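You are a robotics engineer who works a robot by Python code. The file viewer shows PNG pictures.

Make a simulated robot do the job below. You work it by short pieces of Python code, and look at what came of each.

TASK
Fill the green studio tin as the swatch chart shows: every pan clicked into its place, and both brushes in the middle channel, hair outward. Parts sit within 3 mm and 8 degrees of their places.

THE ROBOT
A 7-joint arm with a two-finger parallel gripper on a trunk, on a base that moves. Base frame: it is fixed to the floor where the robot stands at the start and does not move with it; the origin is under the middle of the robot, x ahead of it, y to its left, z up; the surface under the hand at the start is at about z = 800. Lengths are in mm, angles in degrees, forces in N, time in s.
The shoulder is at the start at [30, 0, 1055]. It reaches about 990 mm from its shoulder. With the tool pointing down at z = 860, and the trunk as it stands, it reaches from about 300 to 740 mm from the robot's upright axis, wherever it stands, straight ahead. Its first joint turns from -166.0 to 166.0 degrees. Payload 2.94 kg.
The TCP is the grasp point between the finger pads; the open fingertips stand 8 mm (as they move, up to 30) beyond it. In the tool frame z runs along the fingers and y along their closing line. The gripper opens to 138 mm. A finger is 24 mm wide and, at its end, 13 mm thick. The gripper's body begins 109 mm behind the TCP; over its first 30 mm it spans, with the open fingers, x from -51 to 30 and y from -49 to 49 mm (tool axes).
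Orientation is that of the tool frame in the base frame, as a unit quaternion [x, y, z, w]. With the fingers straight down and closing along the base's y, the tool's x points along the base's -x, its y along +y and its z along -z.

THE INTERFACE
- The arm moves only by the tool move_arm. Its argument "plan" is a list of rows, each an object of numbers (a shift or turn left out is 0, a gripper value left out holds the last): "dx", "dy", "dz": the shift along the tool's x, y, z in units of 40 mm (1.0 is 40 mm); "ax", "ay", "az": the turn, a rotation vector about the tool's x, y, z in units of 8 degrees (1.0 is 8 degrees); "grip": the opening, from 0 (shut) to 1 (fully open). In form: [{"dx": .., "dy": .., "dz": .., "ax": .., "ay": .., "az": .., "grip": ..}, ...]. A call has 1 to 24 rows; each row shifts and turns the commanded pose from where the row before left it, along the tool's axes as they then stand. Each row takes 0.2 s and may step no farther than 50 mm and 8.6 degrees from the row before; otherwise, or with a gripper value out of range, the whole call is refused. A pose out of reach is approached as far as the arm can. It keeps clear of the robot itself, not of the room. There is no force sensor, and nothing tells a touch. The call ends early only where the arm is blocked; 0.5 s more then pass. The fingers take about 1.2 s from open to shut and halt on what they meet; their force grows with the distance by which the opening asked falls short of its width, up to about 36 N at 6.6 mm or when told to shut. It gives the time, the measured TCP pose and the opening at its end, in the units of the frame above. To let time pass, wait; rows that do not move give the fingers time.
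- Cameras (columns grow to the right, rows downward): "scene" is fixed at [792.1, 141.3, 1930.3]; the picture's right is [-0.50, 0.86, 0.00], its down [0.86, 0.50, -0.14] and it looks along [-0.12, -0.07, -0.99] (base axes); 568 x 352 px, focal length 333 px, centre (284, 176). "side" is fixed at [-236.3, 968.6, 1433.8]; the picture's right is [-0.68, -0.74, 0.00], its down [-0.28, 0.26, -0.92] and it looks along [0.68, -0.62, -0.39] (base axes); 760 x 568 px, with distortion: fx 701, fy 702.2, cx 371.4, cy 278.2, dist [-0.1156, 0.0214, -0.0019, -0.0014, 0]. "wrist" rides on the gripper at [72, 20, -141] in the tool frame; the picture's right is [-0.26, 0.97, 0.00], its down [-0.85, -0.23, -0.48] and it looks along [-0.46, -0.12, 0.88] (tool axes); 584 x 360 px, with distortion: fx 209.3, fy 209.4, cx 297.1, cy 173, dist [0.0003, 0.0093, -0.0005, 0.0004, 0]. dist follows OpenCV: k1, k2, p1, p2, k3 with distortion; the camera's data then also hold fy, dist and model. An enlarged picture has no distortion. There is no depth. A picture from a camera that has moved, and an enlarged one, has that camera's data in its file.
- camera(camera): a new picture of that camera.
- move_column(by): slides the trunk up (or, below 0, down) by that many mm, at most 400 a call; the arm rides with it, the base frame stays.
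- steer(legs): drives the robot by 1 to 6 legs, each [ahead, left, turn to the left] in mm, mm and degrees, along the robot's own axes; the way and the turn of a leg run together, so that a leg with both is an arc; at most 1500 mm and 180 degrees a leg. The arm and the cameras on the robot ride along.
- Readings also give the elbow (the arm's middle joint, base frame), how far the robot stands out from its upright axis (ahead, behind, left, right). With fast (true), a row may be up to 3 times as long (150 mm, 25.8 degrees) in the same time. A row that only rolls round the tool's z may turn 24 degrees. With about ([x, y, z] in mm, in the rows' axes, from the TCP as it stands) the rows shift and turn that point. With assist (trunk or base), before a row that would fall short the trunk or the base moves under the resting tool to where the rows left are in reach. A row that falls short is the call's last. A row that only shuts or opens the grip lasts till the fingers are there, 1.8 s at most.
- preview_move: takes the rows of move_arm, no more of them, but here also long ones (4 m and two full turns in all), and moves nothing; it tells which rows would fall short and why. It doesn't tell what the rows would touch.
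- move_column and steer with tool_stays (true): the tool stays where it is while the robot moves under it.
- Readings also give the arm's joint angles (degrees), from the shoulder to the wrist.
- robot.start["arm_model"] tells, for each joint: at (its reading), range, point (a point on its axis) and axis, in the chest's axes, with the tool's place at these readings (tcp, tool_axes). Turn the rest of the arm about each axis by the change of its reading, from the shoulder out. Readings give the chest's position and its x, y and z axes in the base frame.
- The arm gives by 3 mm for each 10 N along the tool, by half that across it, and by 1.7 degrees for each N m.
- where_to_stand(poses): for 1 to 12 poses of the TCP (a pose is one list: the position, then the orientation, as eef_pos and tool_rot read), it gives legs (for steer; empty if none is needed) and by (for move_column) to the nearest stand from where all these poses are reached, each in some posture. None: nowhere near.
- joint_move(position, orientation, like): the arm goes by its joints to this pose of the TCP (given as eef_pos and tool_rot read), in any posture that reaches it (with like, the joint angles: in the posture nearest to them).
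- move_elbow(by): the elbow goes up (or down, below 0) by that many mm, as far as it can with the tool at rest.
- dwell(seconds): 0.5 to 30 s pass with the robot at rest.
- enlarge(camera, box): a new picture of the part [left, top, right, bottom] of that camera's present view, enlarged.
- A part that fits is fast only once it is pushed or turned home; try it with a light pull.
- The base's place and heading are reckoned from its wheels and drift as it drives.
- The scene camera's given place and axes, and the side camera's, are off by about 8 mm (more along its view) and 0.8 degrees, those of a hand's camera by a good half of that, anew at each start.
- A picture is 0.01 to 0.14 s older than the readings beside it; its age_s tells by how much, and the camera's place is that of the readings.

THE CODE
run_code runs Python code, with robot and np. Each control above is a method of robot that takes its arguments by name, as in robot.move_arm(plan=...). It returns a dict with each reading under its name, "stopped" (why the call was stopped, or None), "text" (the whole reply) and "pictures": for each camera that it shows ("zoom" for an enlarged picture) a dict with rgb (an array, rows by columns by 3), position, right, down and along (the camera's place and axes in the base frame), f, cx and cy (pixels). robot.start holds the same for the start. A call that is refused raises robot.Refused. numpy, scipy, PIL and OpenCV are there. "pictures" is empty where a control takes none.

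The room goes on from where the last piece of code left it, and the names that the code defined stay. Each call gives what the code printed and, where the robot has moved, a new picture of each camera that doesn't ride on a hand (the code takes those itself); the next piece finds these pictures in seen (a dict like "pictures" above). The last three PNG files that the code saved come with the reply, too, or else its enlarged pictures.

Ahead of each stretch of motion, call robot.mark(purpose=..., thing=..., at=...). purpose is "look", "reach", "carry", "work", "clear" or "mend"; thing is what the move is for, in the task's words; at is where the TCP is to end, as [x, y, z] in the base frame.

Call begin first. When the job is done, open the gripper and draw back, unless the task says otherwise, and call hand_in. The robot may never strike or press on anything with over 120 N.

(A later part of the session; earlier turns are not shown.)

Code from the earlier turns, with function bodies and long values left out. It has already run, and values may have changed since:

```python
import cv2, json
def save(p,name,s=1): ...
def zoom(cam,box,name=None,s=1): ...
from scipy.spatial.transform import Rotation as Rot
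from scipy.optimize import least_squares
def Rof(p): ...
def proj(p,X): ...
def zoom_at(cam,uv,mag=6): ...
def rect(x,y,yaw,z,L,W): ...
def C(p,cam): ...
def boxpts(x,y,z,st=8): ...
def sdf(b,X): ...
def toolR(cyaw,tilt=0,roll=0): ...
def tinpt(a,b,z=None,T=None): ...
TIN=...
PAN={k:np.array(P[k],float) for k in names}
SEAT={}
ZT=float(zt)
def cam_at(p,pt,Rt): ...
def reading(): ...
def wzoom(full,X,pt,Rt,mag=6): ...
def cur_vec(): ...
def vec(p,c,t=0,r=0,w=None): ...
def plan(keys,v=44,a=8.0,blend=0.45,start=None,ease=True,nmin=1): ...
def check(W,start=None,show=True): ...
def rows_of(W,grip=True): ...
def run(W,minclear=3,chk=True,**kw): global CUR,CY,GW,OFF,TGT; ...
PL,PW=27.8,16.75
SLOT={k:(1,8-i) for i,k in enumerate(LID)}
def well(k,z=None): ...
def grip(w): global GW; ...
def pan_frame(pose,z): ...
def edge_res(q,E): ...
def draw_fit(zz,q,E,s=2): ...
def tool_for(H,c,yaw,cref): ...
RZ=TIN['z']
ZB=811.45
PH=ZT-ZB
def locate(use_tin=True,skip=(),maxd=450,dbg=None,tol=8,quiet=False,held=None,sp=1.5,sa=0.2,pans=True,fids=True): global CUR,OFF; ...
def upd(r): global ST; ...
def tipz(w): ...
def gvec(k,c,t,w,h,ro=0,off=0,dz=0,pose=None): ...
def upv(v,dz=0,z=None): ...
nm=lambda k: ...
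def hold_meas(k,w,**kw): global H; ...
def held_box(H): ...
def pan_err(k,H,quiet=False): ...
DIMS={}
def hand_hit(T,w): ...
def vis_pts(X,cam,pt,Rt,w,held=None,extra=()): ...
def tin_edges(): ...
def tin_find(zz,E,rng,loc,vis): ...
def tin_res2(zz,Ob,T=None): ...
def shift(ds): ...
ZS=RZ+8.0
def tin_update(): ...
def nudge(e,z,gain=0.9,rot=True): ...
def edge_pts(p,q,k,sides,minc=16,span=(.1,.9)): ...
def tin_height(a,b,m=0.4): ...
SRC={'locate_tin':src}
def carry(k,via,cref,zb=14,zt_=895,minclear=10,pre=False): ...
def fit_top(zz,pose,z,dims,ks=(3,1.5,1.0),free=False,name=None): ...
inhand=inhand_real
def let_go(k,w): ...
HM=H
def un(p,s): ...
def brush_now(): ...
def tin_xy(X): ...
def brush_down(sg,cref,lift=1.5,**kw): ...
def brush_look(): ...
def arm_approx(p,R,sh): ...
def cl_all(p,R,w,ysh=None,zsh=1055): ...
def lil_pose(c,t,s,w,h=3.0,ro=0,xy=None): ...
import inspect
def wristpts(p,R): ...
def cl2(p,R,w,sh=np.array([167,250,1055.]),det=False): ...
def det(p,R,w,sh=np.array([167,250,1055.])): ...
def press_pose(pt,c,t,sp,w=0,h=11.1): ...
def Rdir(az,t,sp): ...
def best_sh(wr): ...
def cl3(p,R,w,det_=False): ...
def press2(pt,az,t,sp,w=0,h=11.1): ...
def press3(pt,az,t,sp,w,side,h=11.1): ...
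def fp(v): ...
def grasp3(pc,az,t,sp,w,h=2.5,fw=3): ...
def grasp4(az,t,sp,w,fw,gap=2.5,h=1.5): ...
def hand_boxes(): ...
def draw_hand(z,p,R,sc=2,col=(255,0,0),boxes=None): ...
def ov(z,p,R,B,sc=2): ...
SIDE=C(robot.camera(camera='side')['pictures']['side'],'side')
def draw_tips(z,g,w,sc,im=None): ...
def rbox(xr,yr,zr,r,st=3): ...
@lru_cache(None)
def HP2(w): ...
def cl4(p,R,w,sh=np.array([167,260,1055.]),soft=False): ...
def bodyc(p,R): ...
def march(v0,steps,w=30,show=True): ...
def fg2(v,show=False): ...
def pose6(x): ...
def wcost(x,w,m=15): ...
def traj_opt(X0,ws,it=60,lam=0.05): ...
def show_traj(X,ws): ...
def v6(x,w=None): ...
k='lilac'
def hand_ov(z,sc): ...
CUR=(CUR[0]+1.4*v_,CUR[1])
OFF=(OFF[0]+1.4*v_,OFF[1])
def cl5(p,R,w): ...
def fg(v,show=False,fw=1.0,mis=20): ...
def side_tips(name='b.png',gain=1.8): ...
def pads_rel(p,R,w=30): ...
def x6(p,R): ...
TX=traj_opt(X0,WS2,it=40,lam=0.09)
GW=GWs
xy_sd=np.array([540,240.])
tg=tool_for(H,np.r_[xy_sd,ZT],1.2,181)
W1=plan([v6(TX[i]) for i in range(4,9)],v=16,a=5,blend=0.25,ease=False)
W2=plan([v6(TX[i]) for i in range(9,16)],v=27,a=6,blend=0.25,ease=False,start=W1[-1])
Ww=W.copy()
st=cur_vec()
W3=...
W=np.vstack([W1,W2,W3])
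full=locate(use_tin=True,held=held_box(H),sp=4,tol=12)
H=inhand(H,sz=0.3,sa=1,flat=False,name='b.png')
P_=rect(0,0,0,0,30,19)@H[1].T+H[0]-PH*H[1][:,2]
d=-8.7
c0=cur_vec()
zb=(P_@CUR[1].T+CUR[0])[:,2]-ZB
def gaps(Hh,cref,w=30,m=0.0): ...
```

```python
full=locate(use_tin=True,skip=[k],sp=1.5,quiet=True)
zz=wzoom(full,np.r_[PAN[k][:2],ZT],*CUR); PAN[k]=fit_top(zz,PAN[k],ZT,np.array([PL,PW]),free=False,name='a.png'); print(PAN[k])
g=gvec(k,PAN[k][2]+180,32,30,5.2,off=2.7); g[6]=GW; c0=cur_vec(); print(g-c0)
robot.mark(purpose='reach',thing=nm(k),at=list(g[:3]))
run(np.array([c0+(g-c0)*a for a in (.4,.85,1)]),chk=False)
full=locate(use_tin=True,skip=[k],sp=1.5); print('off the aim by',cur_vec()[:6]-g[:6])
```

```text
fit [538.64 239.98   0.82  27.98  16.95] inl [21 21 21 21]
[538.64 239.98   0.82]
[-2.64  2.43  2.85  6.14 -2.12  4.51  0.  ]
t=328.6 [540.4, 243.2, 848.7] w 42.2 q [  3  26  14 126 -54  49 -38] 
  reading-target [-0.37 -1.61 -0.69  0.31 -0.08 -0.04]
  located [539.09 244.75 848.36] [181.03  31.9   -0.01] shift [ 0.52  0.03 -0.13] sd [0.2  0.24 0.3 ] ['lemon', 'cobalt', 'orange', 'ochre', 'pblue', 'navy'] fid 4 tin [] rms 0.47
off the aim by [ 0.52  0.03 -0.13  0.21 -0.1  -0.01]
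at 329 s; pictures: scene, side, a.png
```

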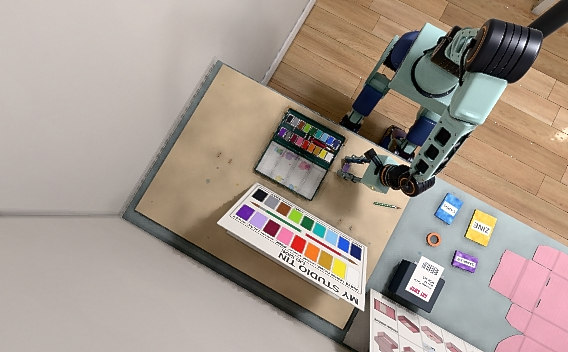

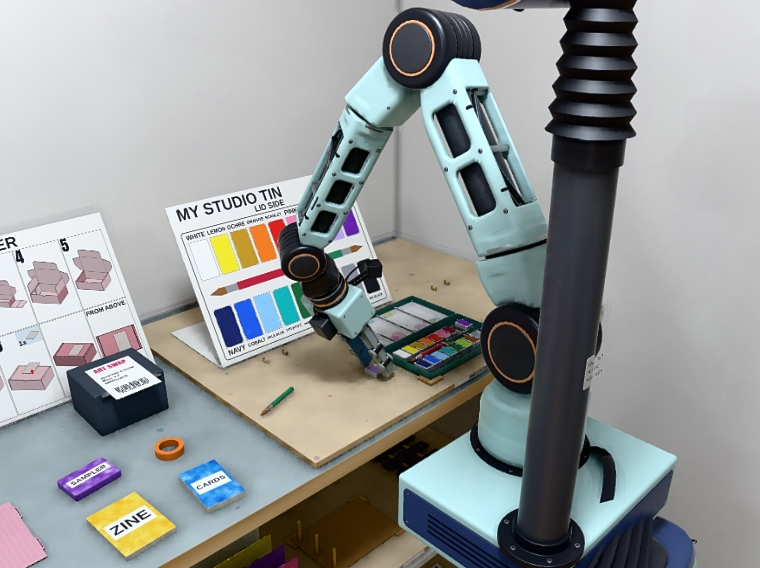

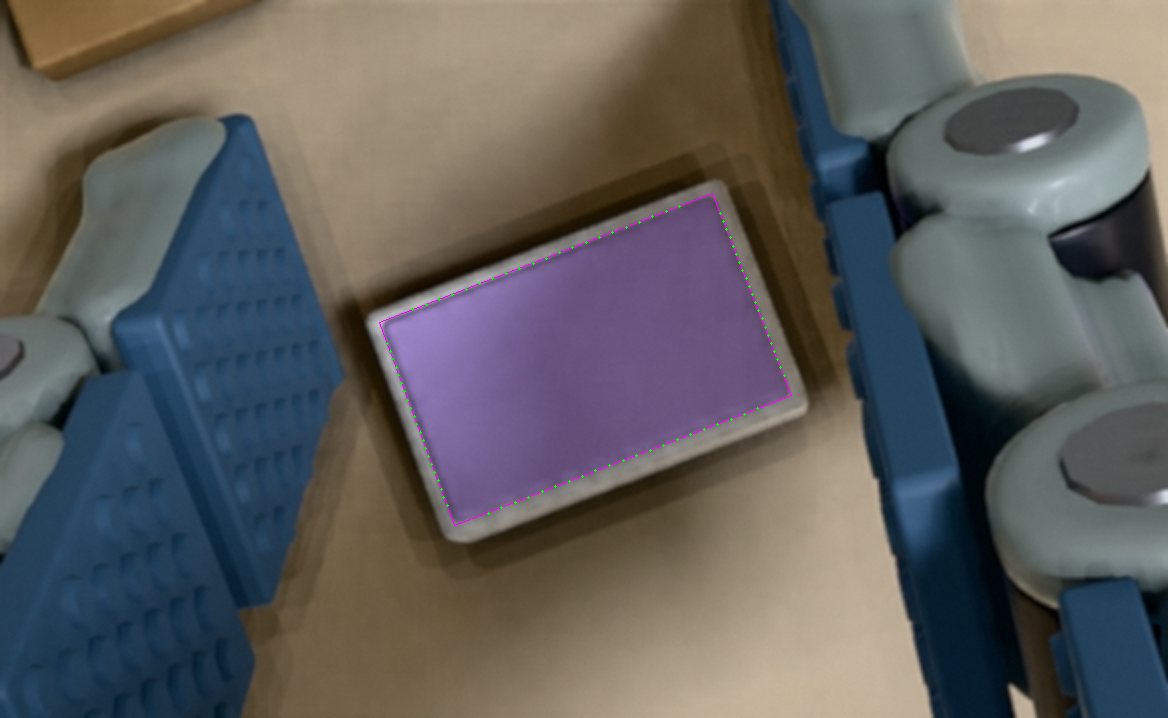

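```python
DIMS[k]=(27.95,16.9)
grip(0); H=hold_meas(k,30); print(H[0]); print(gaps(H,181)); assert min(gaps(H,181).values())>3.2 and ST['opening']>28.5
e=carry(k,[upv(cur_vec(),38)+[0,-6,0,0,0,0,0],vec((540,130,900),181,32)],181,zt_=893)
print(e)
```

```text
t=329.6 [540.5, 243.4, 849.1] w 30.1 q [  3  26  14 126 -54  49 -38] 
  located [539.14 244.9  848.77] [181.04  31.87  -0.02] shift [-0.09 -0.06  0.12] sd [0.2  0.24 0.29] ['lemon', 'cobalt', 'orange', 'ochre', 'pblue', 'navy'] fid 4 tin [] rms 0.46
  in hand [-9.8   0.02 24.91] change [ 0.05  0.02 -0.23 -0.02  0.02  0.19] inliers [20, 21, 19]
  pan top z 822.44, lowest tip 5.2 above the pan bottom
[-9.8   0.02 24.91]
{0.0: 5.2, 5.5: 5.8, 7.8: 4.4}
check rows 8 {} low 829.7 ik 0.0 d 380..416 q [ 26.  25.   3. 120. -59.  35. -65.]
t=331.7 [543.4, 16.7, 870.0] w 30.1 q [ 27  26   4 119 -59  36 -65] 
  reading-target [ 1.9  -1.75 -0.33 -0.09 -0.1   0.09]
  starts [(51, [0.0, 0.0, 0.0]), (50, [-0.0, -0.0, -0.1]), (48, [0.0, -1.5, -0.1]), (42, [-1.6, -2.9, -13.8])]
  vs dead reckoning [ 1.62 -2.52  4.4 ]
  tin moved [ 0.03  0.3  -0.14] 51
  tin moved [-0.03  0.28  0.12] 36
  in hand [-9.78  0.05 24.8 ] change [ 0.02  0.03 -0.11 -0.02  0.01  0.  ] inliers [21, 20, 19]
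  located [542.45  18.78 874.33] [181.17  31.82  -0.04] shift [-0.01  0.49 -0.07] sd [0.22 0.24 0.58] seated 0 edges x/y 32 18 mad 0.04
  side: along wrist ray -0.27 sens 0.80 inl 4/16 [9 0 7 0]
  >> lilac bottom rel. well [ 1.56 -2.55 18.42 -0.02  0.05 -0.02]
Traceback (most recent call last):
  File "code231", line 4, in <module>
    e=carry(k,[upv(cur_vec(),38)+[0,-6,0,0,0,0,0],vec((540,130,900),181,32)],181,zt_=893)
  File "code79", line 17, in carry
    run(W,minclear=minclear); locate_tin_ms(held_box(H)); e=wmeas(k,upH=True,sp=1.5); assert TINQ>110,TINQ
                                                                                             ^^^^^^^^
AssertionError: 50
at 332 s; pictures: scene, side, b.png, c.png
```

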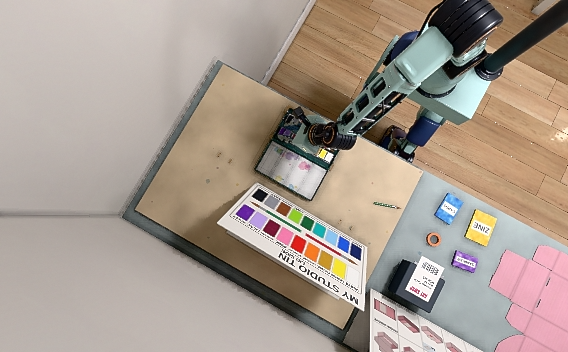

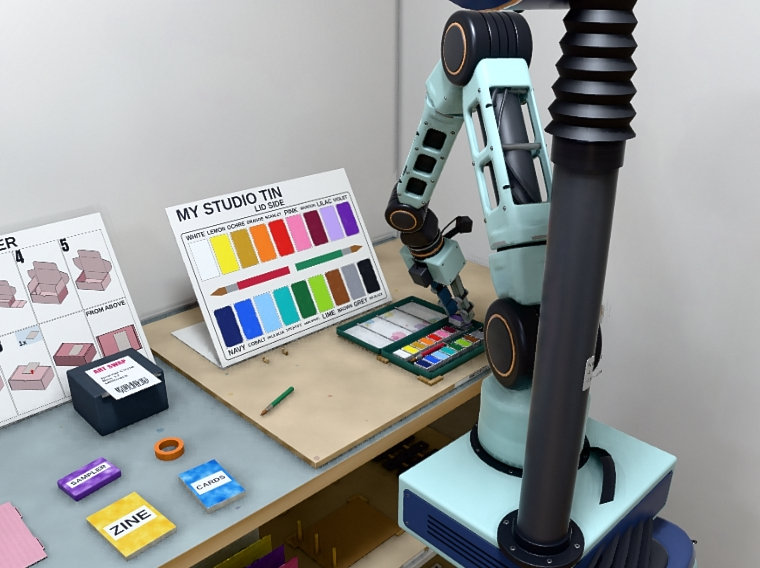

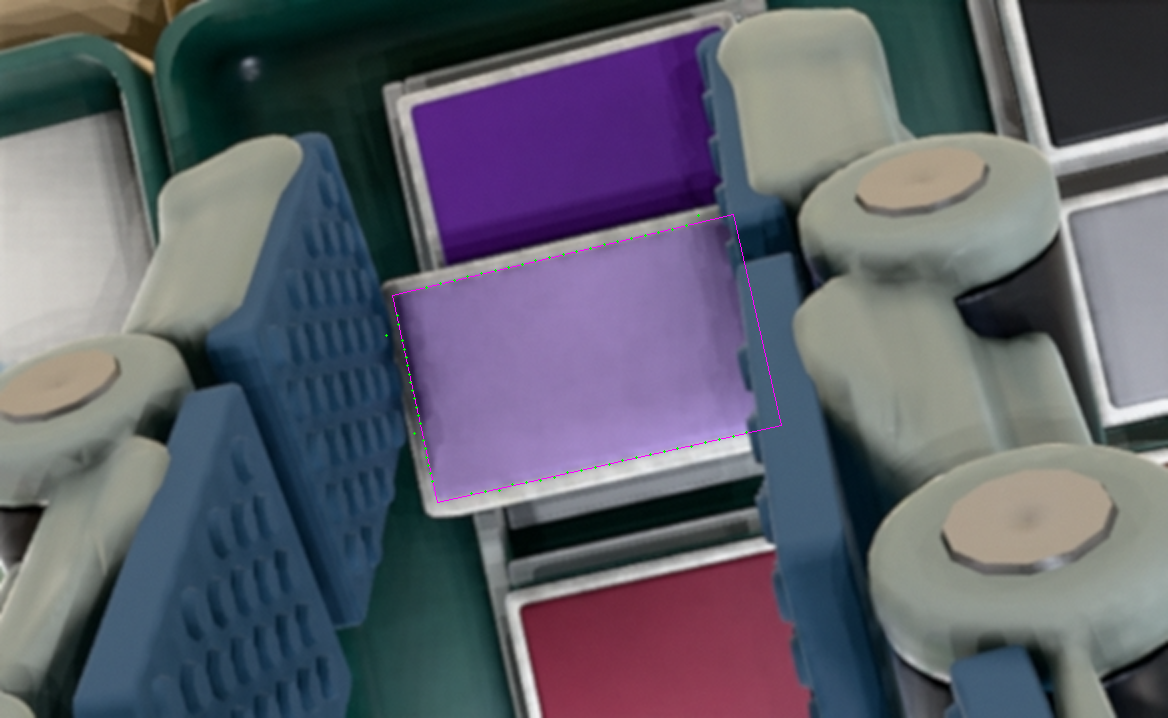

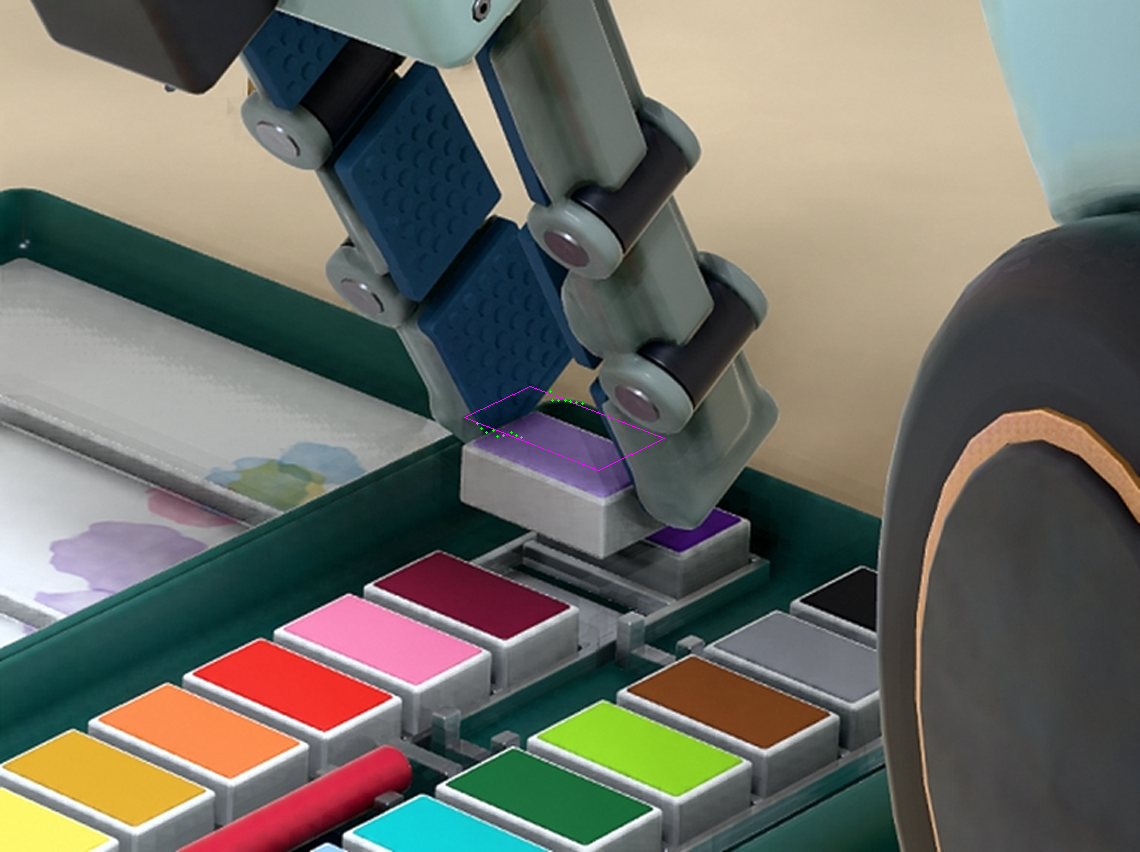

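```python
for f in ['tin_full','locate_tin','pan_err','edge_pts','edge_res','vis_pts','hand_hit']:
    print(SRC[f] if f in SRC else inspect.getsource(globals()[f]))
print(TIN); save(reading()[0],'a.png',1.8)
```

```text
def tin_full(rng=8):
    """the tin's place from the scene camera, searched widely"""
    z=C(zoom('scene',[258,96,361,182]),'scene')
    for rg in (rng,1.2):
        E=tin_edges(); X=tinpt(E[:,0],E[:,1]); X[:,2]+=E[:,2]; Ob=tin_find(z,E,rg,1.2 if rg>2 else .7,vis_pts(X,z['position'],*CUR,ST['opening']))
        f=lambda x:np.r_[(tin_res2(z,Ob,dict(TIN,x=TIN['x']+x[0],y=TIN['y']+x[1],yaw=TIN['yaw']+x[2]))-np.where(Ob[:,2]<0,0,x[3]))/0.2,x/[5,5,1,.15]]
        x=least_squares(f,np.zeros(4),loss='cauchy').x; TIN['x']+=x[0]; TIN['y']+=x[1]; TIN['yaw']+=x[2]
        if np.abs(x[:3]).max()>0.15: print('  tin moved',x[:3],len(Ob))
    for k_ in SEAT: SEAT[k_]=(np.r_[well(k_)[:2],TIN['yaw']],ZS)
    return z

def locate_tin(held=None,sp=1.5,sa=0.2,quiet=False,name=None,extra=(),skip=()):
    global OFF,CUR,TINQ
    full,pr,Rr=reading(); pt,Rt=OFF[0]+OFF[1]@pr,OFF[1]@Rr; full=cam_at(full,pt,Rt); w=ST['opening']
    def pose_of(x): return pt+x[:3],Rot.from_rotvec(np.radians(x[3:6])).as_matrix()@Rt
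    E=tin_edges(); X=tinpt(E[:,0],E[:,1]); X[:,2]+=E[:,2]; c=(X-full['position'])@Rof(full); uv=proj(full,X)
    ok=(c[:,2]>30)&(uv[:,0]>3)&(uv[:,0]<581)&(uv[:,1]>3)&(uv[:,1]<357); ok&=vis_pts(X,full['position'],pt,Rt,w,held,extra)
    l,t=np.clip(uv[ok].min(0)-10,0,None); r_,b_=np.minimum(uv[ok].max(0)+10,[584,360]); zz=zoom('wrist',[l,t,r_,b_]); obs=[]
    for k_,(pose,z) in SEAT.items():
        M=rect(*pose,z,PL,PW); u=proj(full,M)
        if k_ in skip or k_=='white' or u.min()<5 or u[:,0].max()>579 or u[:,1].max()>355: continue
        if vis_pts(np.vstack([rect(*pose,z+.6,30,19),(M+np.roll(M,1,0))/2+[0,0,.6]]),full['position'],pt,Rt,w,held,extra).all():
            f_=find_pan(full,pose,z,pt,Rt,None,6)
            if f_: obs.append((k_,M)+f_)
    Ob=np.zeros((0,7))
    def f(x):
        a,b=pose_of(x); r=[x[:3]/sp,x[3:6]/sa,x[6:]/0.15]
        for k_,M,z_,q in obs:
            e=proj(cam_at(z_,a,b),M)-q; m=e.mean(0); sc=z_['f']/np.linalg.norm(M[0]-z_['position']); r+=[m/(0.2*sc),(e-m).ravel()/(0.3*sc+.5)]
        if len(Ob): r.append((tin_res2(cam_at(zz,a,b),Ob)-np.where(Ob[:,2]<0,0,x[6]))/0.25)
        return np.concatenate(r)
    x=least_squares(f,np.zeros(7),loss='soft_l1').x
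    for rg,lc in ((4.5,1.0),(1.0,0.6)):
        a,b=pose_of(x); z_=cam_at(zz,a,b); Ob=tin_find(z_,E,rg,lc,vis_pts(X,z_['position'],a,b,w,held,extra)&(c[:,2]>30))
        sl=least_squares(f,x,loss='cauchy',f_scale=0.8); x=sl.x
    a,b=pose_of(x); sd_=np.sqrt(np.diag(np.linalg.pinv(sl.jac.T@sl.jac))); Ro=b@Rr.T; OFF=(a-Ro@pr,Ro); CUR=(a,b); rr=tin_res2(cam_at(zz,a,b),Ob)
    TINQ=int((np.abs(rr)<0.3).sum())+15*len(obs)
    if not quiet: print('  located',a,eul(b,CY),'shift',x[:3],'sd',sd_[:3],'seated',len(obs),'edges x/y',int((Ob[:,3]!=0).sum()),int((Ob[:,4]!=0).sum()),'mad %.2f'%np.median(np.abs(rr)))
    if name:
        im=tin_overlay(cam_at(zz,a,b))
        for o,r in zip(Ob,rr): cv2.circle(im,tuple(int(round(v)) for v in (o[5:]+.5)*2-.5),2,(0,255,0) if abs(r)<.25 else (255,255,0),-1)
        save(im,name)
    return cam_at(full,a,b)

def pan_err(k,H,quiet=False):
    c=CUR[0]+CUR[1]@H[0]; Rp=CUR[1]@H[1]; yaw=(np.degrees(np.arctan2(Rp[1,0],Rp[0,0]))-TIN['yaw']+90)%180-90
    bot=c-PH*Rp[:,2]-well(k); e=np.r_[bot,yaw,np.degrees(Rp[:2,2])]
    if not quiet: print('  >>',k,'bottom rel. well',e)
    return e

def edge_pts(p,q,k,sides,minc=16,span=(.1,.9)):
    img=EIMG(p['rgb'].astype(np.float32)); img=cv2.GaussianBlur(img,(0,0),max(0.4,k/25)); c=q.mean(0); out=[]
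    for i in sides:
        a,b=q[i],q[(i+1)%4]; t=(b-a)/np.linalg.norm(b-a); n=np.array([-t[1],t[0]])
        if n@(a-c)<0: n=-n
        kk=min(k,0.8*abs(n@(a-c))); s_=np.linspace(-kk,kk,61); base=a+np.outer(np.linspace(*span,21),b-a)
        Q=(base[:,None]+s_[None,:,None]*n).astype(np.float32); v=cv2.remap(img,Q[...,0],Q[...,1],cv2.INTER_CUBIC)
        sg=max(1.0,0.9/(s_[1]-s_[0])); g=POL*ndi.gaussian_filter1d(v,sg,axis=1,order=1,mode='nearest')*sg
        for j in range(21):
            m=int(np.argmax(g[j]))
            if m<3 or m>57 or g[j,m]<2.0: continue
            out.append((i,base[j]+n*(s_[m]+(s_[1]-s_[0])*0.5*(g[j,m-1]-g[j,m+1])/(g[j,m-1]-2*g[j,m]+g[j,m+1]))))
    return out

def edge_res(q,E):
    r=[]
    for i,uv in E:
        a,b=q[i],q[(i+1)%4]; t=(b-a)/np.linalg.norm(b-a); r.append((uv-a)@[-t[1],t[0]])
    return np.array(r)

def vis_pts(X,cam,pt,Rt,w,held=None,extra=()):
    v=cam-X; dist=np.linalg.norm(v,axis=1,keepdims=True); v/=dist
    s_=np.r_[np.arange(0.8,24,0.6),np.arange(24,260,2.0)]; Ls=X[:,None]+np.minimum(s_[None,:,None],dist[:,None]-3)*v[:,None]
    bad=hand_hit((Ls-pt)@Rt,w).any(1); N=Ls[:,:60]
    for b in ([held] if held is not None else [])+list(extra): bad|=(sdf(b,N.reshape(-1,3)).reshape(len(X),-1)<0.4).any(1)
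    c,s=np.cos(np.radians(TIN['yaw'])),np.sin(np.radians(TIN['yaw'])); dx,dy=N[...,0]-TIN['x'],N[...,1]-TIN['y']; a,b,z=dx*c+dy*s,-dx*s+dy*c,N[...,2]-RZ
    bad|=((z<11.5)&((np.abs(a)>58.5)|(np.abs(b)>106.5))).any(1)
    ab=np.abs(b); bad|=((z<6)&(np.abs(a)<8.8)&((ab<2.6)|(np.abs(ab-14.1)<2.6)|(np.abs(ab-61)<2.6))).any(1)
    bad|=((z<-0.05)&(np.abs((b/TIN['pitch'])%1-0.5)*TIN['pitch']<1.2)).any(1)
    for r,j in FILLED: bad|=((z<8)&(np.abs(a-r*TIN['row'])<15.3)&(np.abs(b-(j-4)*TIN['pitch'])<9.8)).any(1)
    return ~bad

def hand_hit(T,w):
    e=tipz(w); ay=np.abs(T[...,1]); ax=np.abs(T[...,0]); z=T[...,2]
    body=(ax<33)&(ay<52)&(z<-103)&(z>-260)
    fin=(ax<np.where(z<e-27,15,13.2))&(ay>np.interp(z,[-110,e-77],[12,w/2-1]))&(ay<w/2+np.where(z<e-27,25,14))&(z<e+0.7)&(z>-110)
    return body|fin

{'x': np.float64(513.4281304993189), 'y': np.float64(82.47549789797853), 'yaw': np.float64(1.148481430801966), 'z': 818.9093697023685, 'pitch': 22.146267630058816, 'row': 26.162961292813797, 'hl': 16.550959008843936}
at 332 s; pictures: a.png
```

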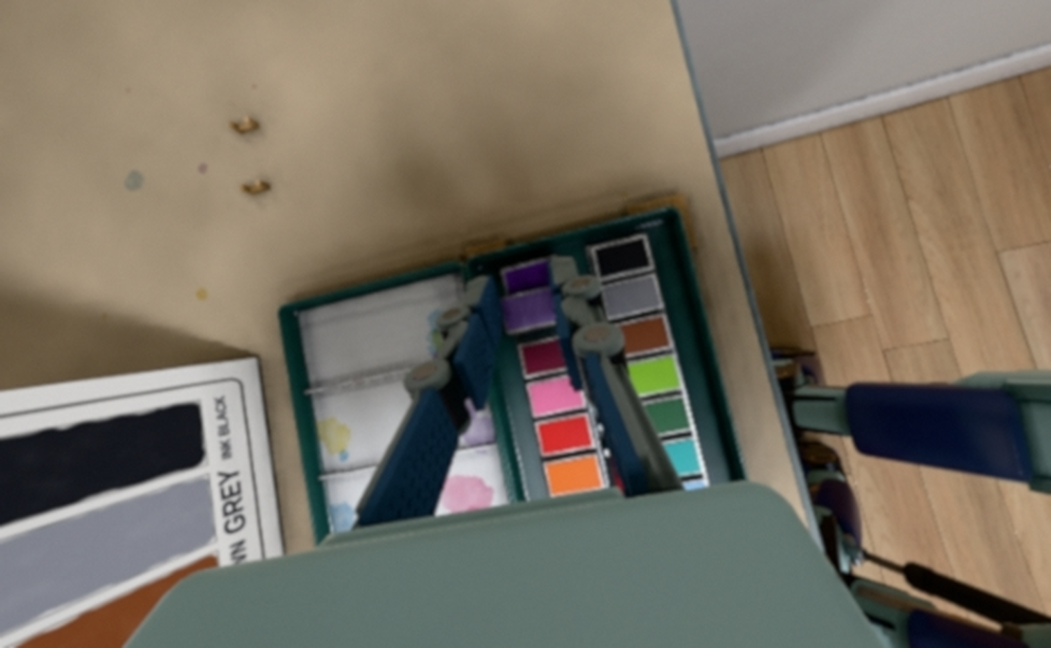

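```python
TIN['y']-=0.58; TIN['yaw']+=0.02
for k_ in SEAT: SEAT[k_]=(np.r_[well(k_)[:2],TIN['yaw']],ZS)
tin_update_old=tin_update
def tin_update(): return None
def edge3d(z,M,kk,sides,viscam,w,held):
    q=proj(z,M); sc=z['f']/((M.mean(0)-z['position'])@z['along']); E=edge_pts(z,q,kk*sc,sides); h_,w_=z['rgb'].shape[:2]
    E=[(i,uv) for i,uv in E if 4<uv[0]<w_-5 and 4<uv[1]<h_-5]
    if not E: return [],sc
    Xk=np.array([M[i]+((uv-q[i])@(q[(i+1)%4]-q[i])/np.sum((q[(i+1)%4]-q[i])**2))*(M[(i+1)%4]-M[i]) for i,uv in E])
    out=Xk-M.mean(0); out/=np.linalg.norm(out,axis=1,keepdims=True)
    ok=np.ones(len(E),bool)
    for d in (-0.8,0.8): ok&=viscam(Xk+d*out+[0,0,0.7])
    return [e for e,o in zip(E,ok) if o],sc
def meas2(k,sp=2.0,name='a.png',quiet=False,ks=(1.8,0.8)):
    global OFF,CUR,HM
    HM=inhand(H,sz=0.25,quiet=True,name=None,dims=DIMS.get(k)); held=held_box(HM); w=ST['opening']
    full,pr,Rr=reading(); pt,Rt=CUR
    def pose_of(x): return pt+x[:3],Rot.from_rotvec(np.radians(x[3:6])).as_matrix()@Rt
    zz=zoom('wrist',[255,115,415,285]); zs_=C(zoom_at('side',proj(SIDE,well(k,ZS))[0],7),'side')
    names=[n for n in SEAT if n!='white' and SLOT[n][1]<=5]; sn=[n for n in ('maroon','pink','scarlet','violet','brown','lime') if n in SEAT and n!=k]
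    loc=rect(0,0,0,0,*DIMS[k]); x=np.zeros(8+2*len(names)); E_=tin_edges(); XE=tinpt(E_[:,0],E_[:,1]); XE[:,2]+=E_[:,2]
    def Ms(n,x): i=names.index(n); return rect(*SEAT[n][0],ZS,PL,PW)+np.r_[x[8+2*i:10+2*i],0]
    def Mh(x): a,b=pose_of(x); return (loc@HM[1].T+HM[0])@b.T+a
    for kk in ks:
        a,b=pose_of(x); z_=cam_at(zz,a,b); held=held_box(HM)
        Ow={n:edge3d(z_,Ms(n,x),kk,range(4),lambda X:vis_pts(X,z_['position'],a,b,w,held),w,held) for n in names}
        def vside(X,hb=held):
            v=zs_['position']-X; v/=np.linalg.norm(v,axis=1,keepdims=True); L=X[:,None]+np.arange(0.5,200,0.8)[None,:,None]*v[:,None]
            bad=hand_hit((L-a)@b,w-1.5).any(1)
            if hb is not None: bad|=(sdf(hb,L[:,:60].reshape(-1,3)).reshape(len(X),-1)<0.3).any(1)
            return ~bad
        Os={n:edge3d(zs_,Ms(n,x),kk*.7,range(4),vside,w,held) for n in sn}
        Oh=edge3d(zs_,Mh(x),kk,range(4),lambda X:vside(X,None),w,held)
        c=(XE-z_['position'])@Rof(z_); Ob=tin_find(z_,E_,min(kk,1.2),0.6,vis_pts(XE,z_['position'],a,b,w,held)&(c[:,2]>30))
        def parts(x):
            a,b=pose_of(x); z_=cam_at(zz,a,b)
            rw_=[edge_res(proj(z_,Ms(n,x)),E)/sc for n,(E,sc) in Ow.items() if E]
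            rs=[edge_res(proj(zs_,Ms(n,x))+x[6:8]*sc,E)/sc for n,(E,sc) in Os.items() if E]
            rh=edge_res(proj(zs_,Mh(x))+x[6:8]*Oh[1],Oh[0])/Oh[1] if Oh[0] else np.zeros(0)
            rt=tin_res2(z_,Ob) if len(Ob) else np.zeros(0)
            return np.concatenate(rw_),np.concatenate(rs),rh,rt
        def f(x):
            rb=lambda r,s,g:np.sign(r)*np.sqrt(np.log1p((r/s)**2))*g
            a_,b_,c_,d_=parts(x); return np.r_[x[:3]/sp,x[3:6]/0.2,x[6:8]/0.6,x[8:]/0.22,rb(a_,.15,.4),rb(b_,.2,.3),rb(c_,.2,.5),rb(d_,.2,.45)]
        sl=least_squares(f,x); x=sl.x; CUR=pose_of(x)
    a,b=CUR; Ro=b@Rr.T; OFF=(a-Ro@pr,Ro); P_=parts(x); e=pan_err(k,HM,True)
    print('  >>',k,'bottom rel. well',e,'shift',x[:3],'sd',np.sqrt(np.diag(np.linalg.inv(sl.jac.T@sl.jac)))[:3],'inl',['%d/%d'%((np.abs(r)<.3).sum(),len(r)) for r in P_],'side off',x[6:8],'hand',HM[0]-H[0])
    if name:
        z_=cam_at(zz,a,b); im=cv2.resize(z_['rgb'],None,fx=2.3,fy=2.3,interpolation=cv2.INTER_CUBIC)
        for M in [Ms(n,x) for n in names]+[Mh(x)]: cv2.polylines(im,[np.round(((proj(z_,M)+.5)*2.3-.5)*16).astype(np.int32)],True,(255,255,0),1,cv2.LINE_AA,4)
        for o in Ob: cv2.circle(im,tuple(int(round(v)) for v in (o[5:]+.5)*2.3-.5),2,(0,255,0),-1)
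        save(im,name); save(draw_fit(zs_,proj(zs_,Mh(x))+x[6:8]*Oh[1],Oh[0],1.5),'c.png')
    return e
CUR=(CUR[0]+[0,-0.58,-4.5],CUR[1])
e=meas2(k,sp=3,ks=(2.0,1.2,0.8))
```

```text
>> lilac bottom rel. well [ 1.61 -4.06 13.06 -0.04  0.29  0.05] shift [ 0.23 -1.47 -0.93] sd [0.17 0.17 0.11] inl ['324/350', '429/431', '33/36', '20/41'] side off [0.15 0.01] hand [ 0.03  0.01 -0.06]
at 332 s; pictures: a.png, c.png
```

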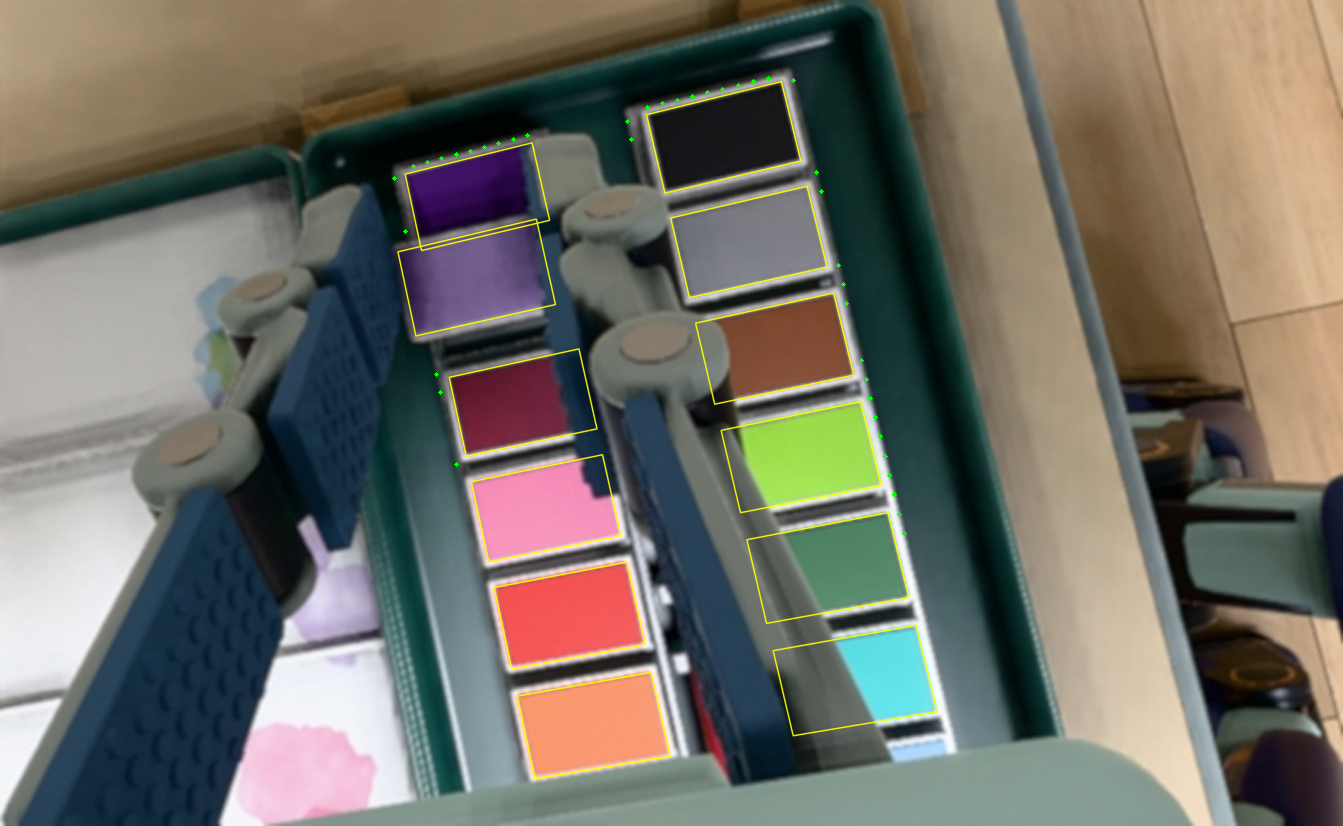

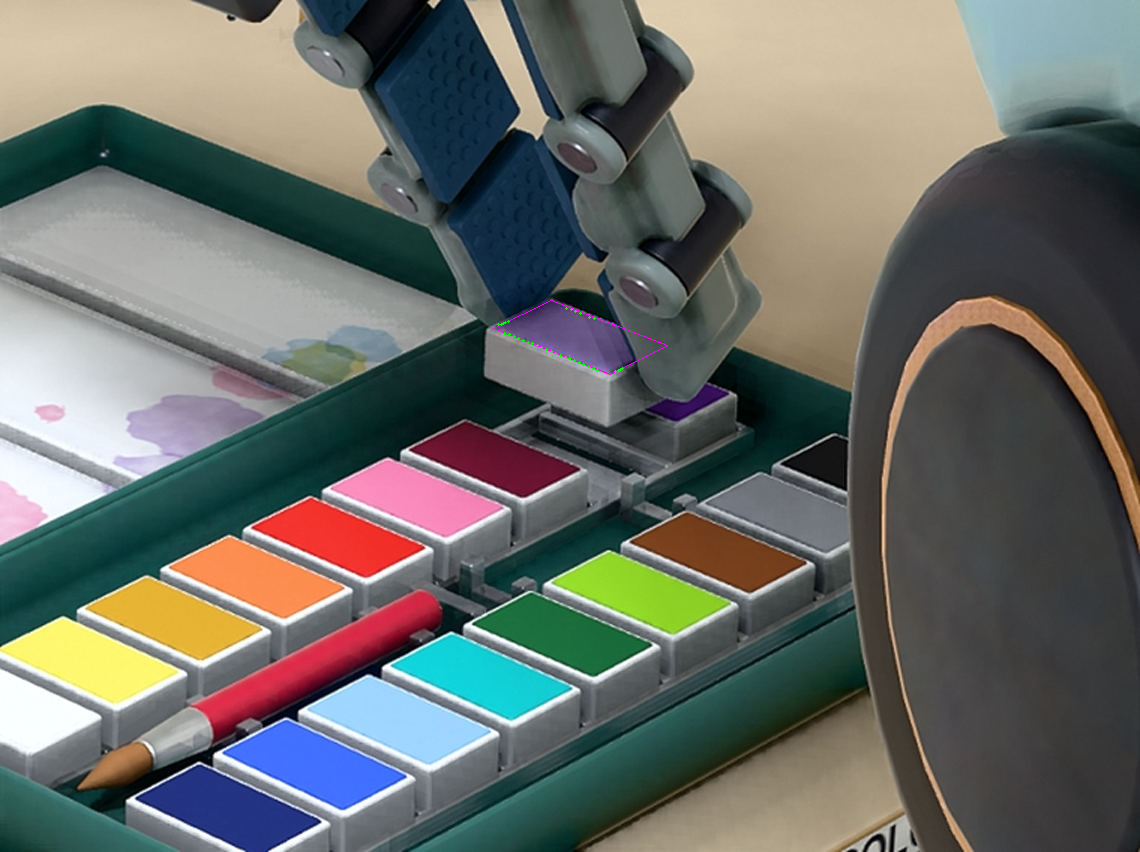

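```python
nudge(e,2.3,gain=0.92); e=meas2(k,sp=1.5)
```

```text
t=332.5 [538.9, 20.5, 858.7] w 30.1 q [ 26  27   3 120 -61  34 -62] 
  reading-target [-1.81 -0.03 -1.15 -0.02  0.05 -0.1 ]
  >> lilac bottom rel. well [-1.64  0.16  1.73 -0.02  0.39  0.14] shift [-1.71  0.56 -0.58] sd [0.14 0.15 0.11] inl ['379/402', '421/421', '32/32', '24/47'] side off [0.24 0.02] hand [ 0.04  0.   -0.05]
at 333 s; pictures: scene, side, a.png, c.png
```

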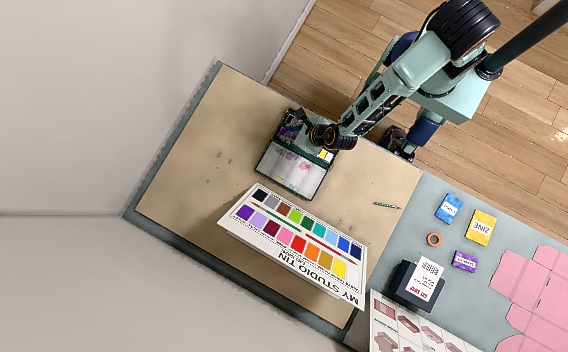

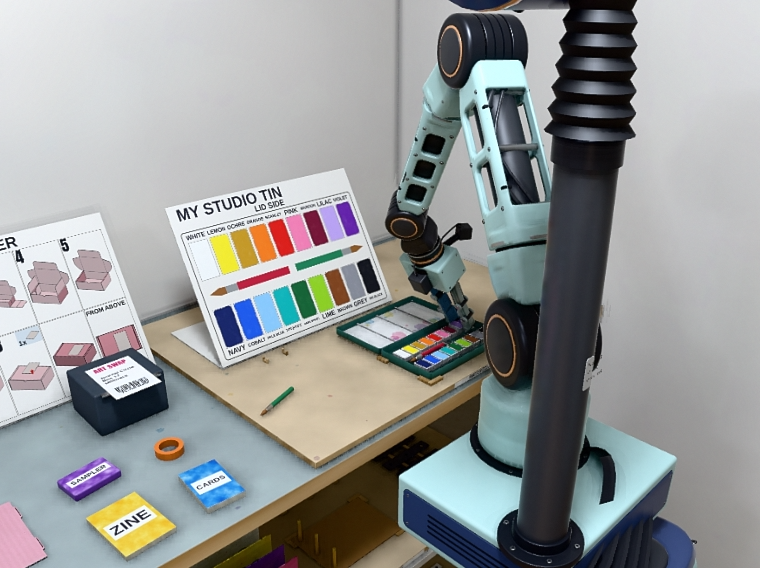

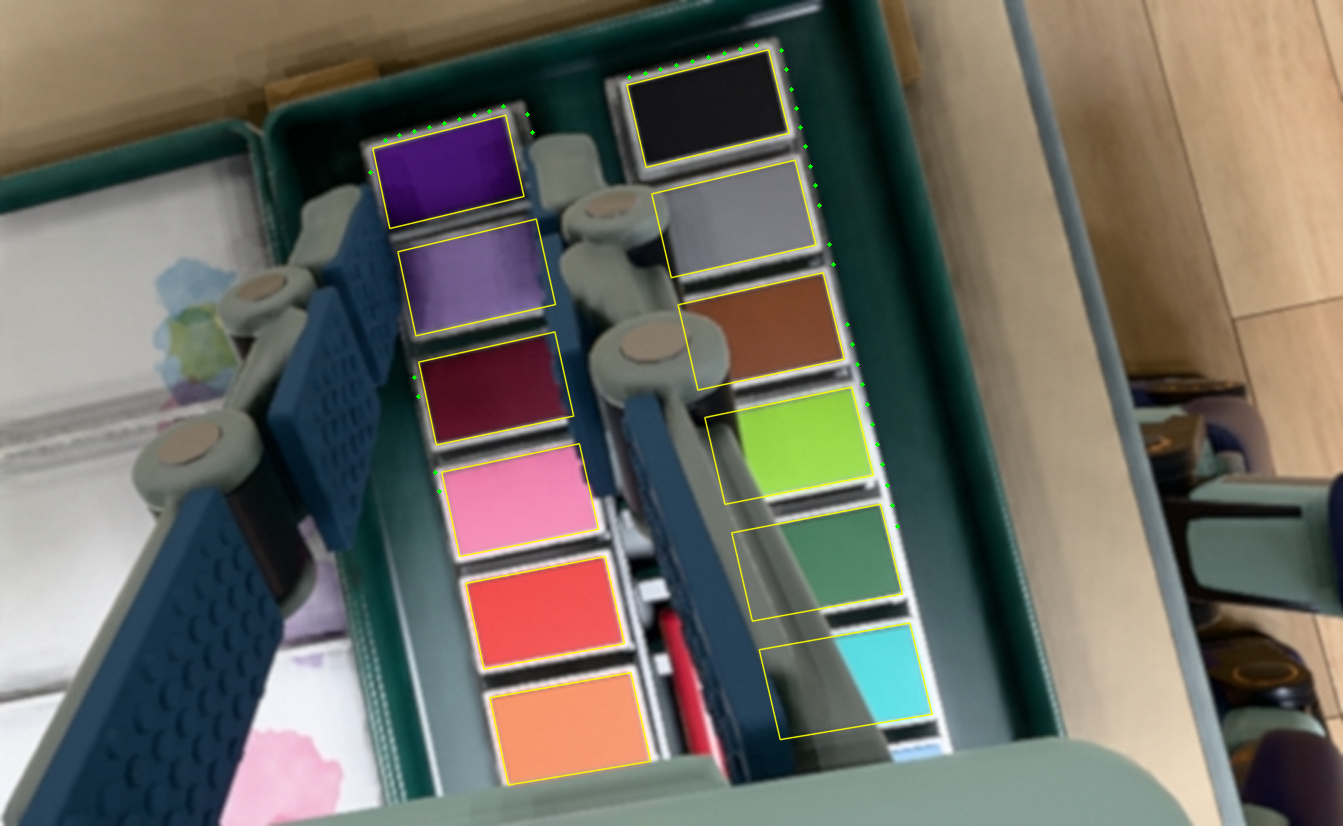

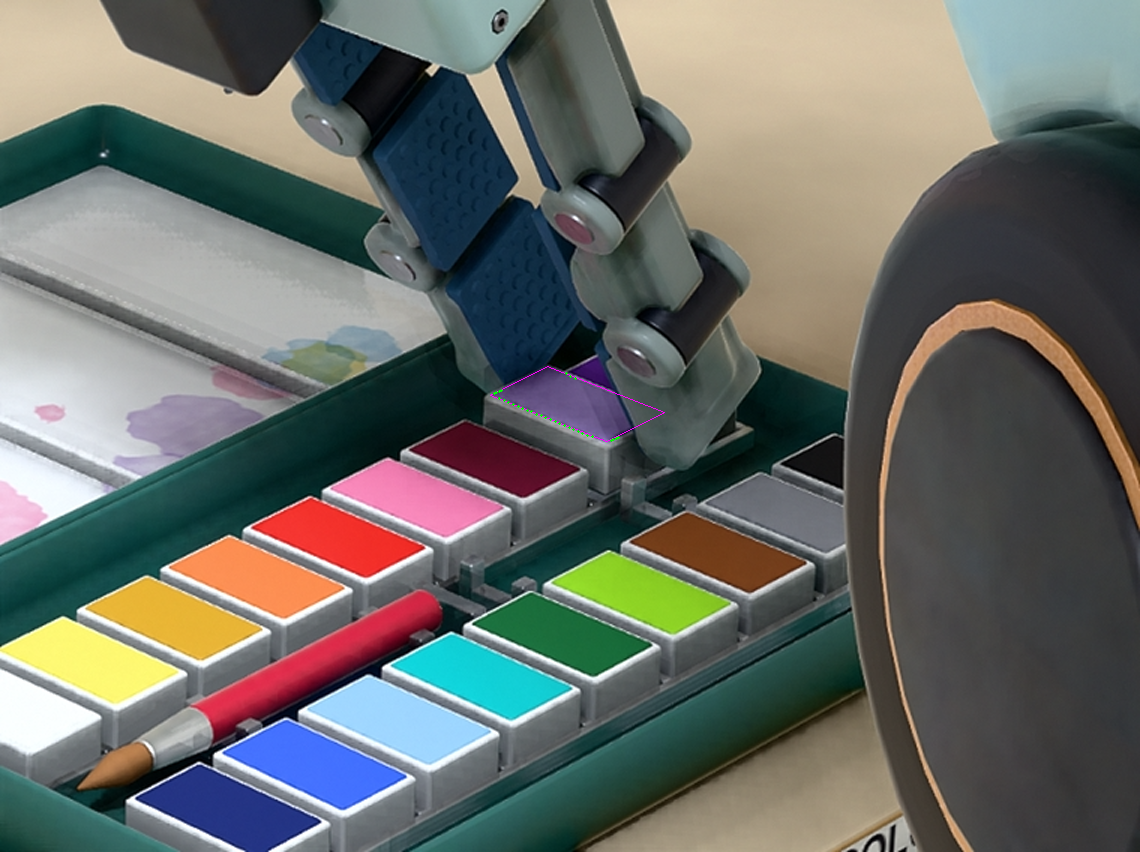

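```python
nudge(e,1.4,gain=0.9); e=meas2(k,sp=1.5)
```

```text
t=333.2 [542.1, 20.2, 857.9] w 30.1 q [ 26  27   3 120 -61  35 -62] 
  reading-target [ 0.12  1.26  0.71 -0.02  0.02 -0.04]
  >> lilac bottom rel. well [ 0.7   0.47  1.15 -0.02  0.52  0.26] shift [ 0.95  0.53 -0.26] sd [0.14 0.15 0.11] inl ['389/414', '420/420', '28/32', '23/40'] side off [0.22 0.02] hand [ 0.04  0.   -0.05]
at 333 s; pictures: scene, side, a.png, c.png
```

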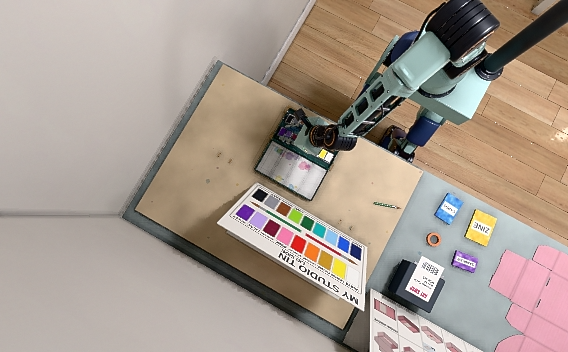

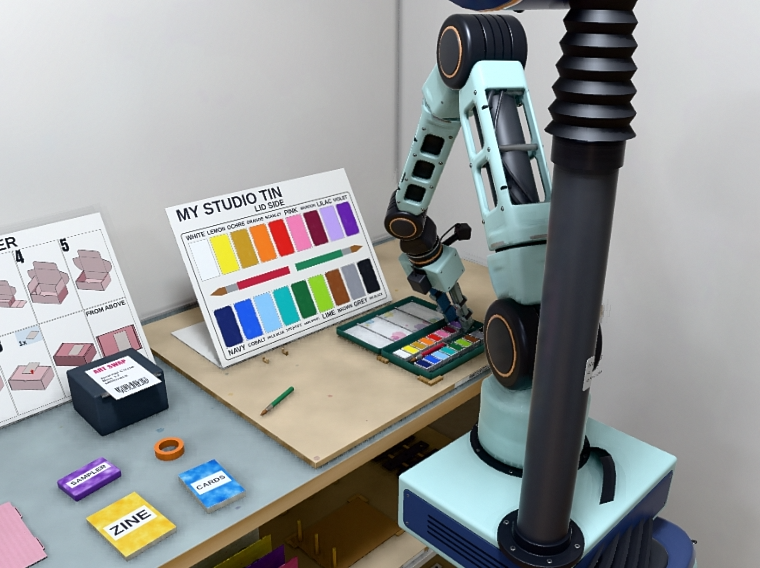

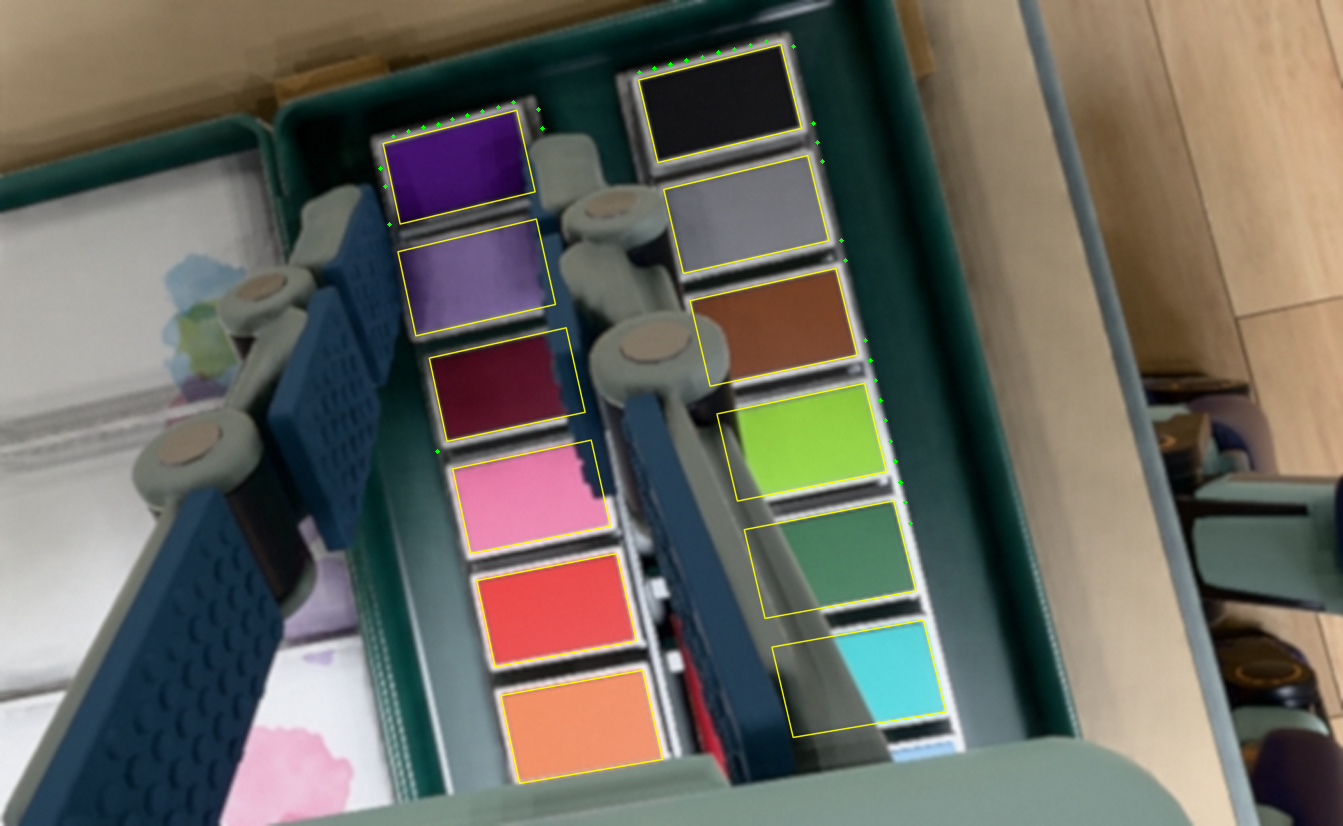

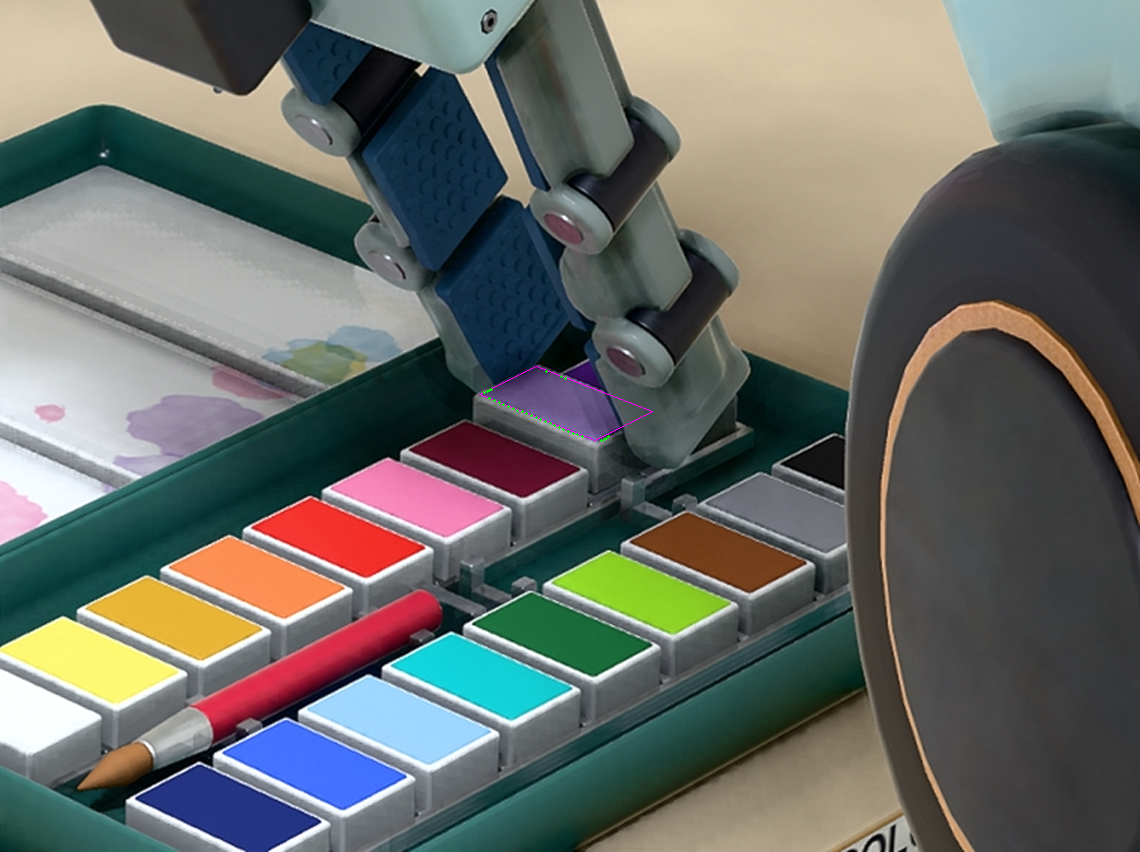

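```python
shift([(-0.1,-0.05,-1.4),(-0.3,-0.2,-0.6),(-0.25,-0.15,-0.6),(0,0,-0.7)]); CUR=(CUR[0]+[-0.6,-0.4,-2.6],CUR[1]); e=meas2(k,sp=1.5)
```

```text
t=334.2 [540.3, 20.4, 857.0] w 30.1 q [ 26  27   2 120 -62  34 -62] 
  >> lilac bottom rel. well [-0.6   0.62  0.28  0.04  0.59  0.35] shift [-0.66  0.62  1.72] sd [0.14 0.14 0.11] inl ['382/412', '420/420', '27/31', '27/43'] side off [0.24 0.02] hand [ 0.04 -0.   -0.05]
at 334 s; pictures: scene, side, a.png, c.png
```

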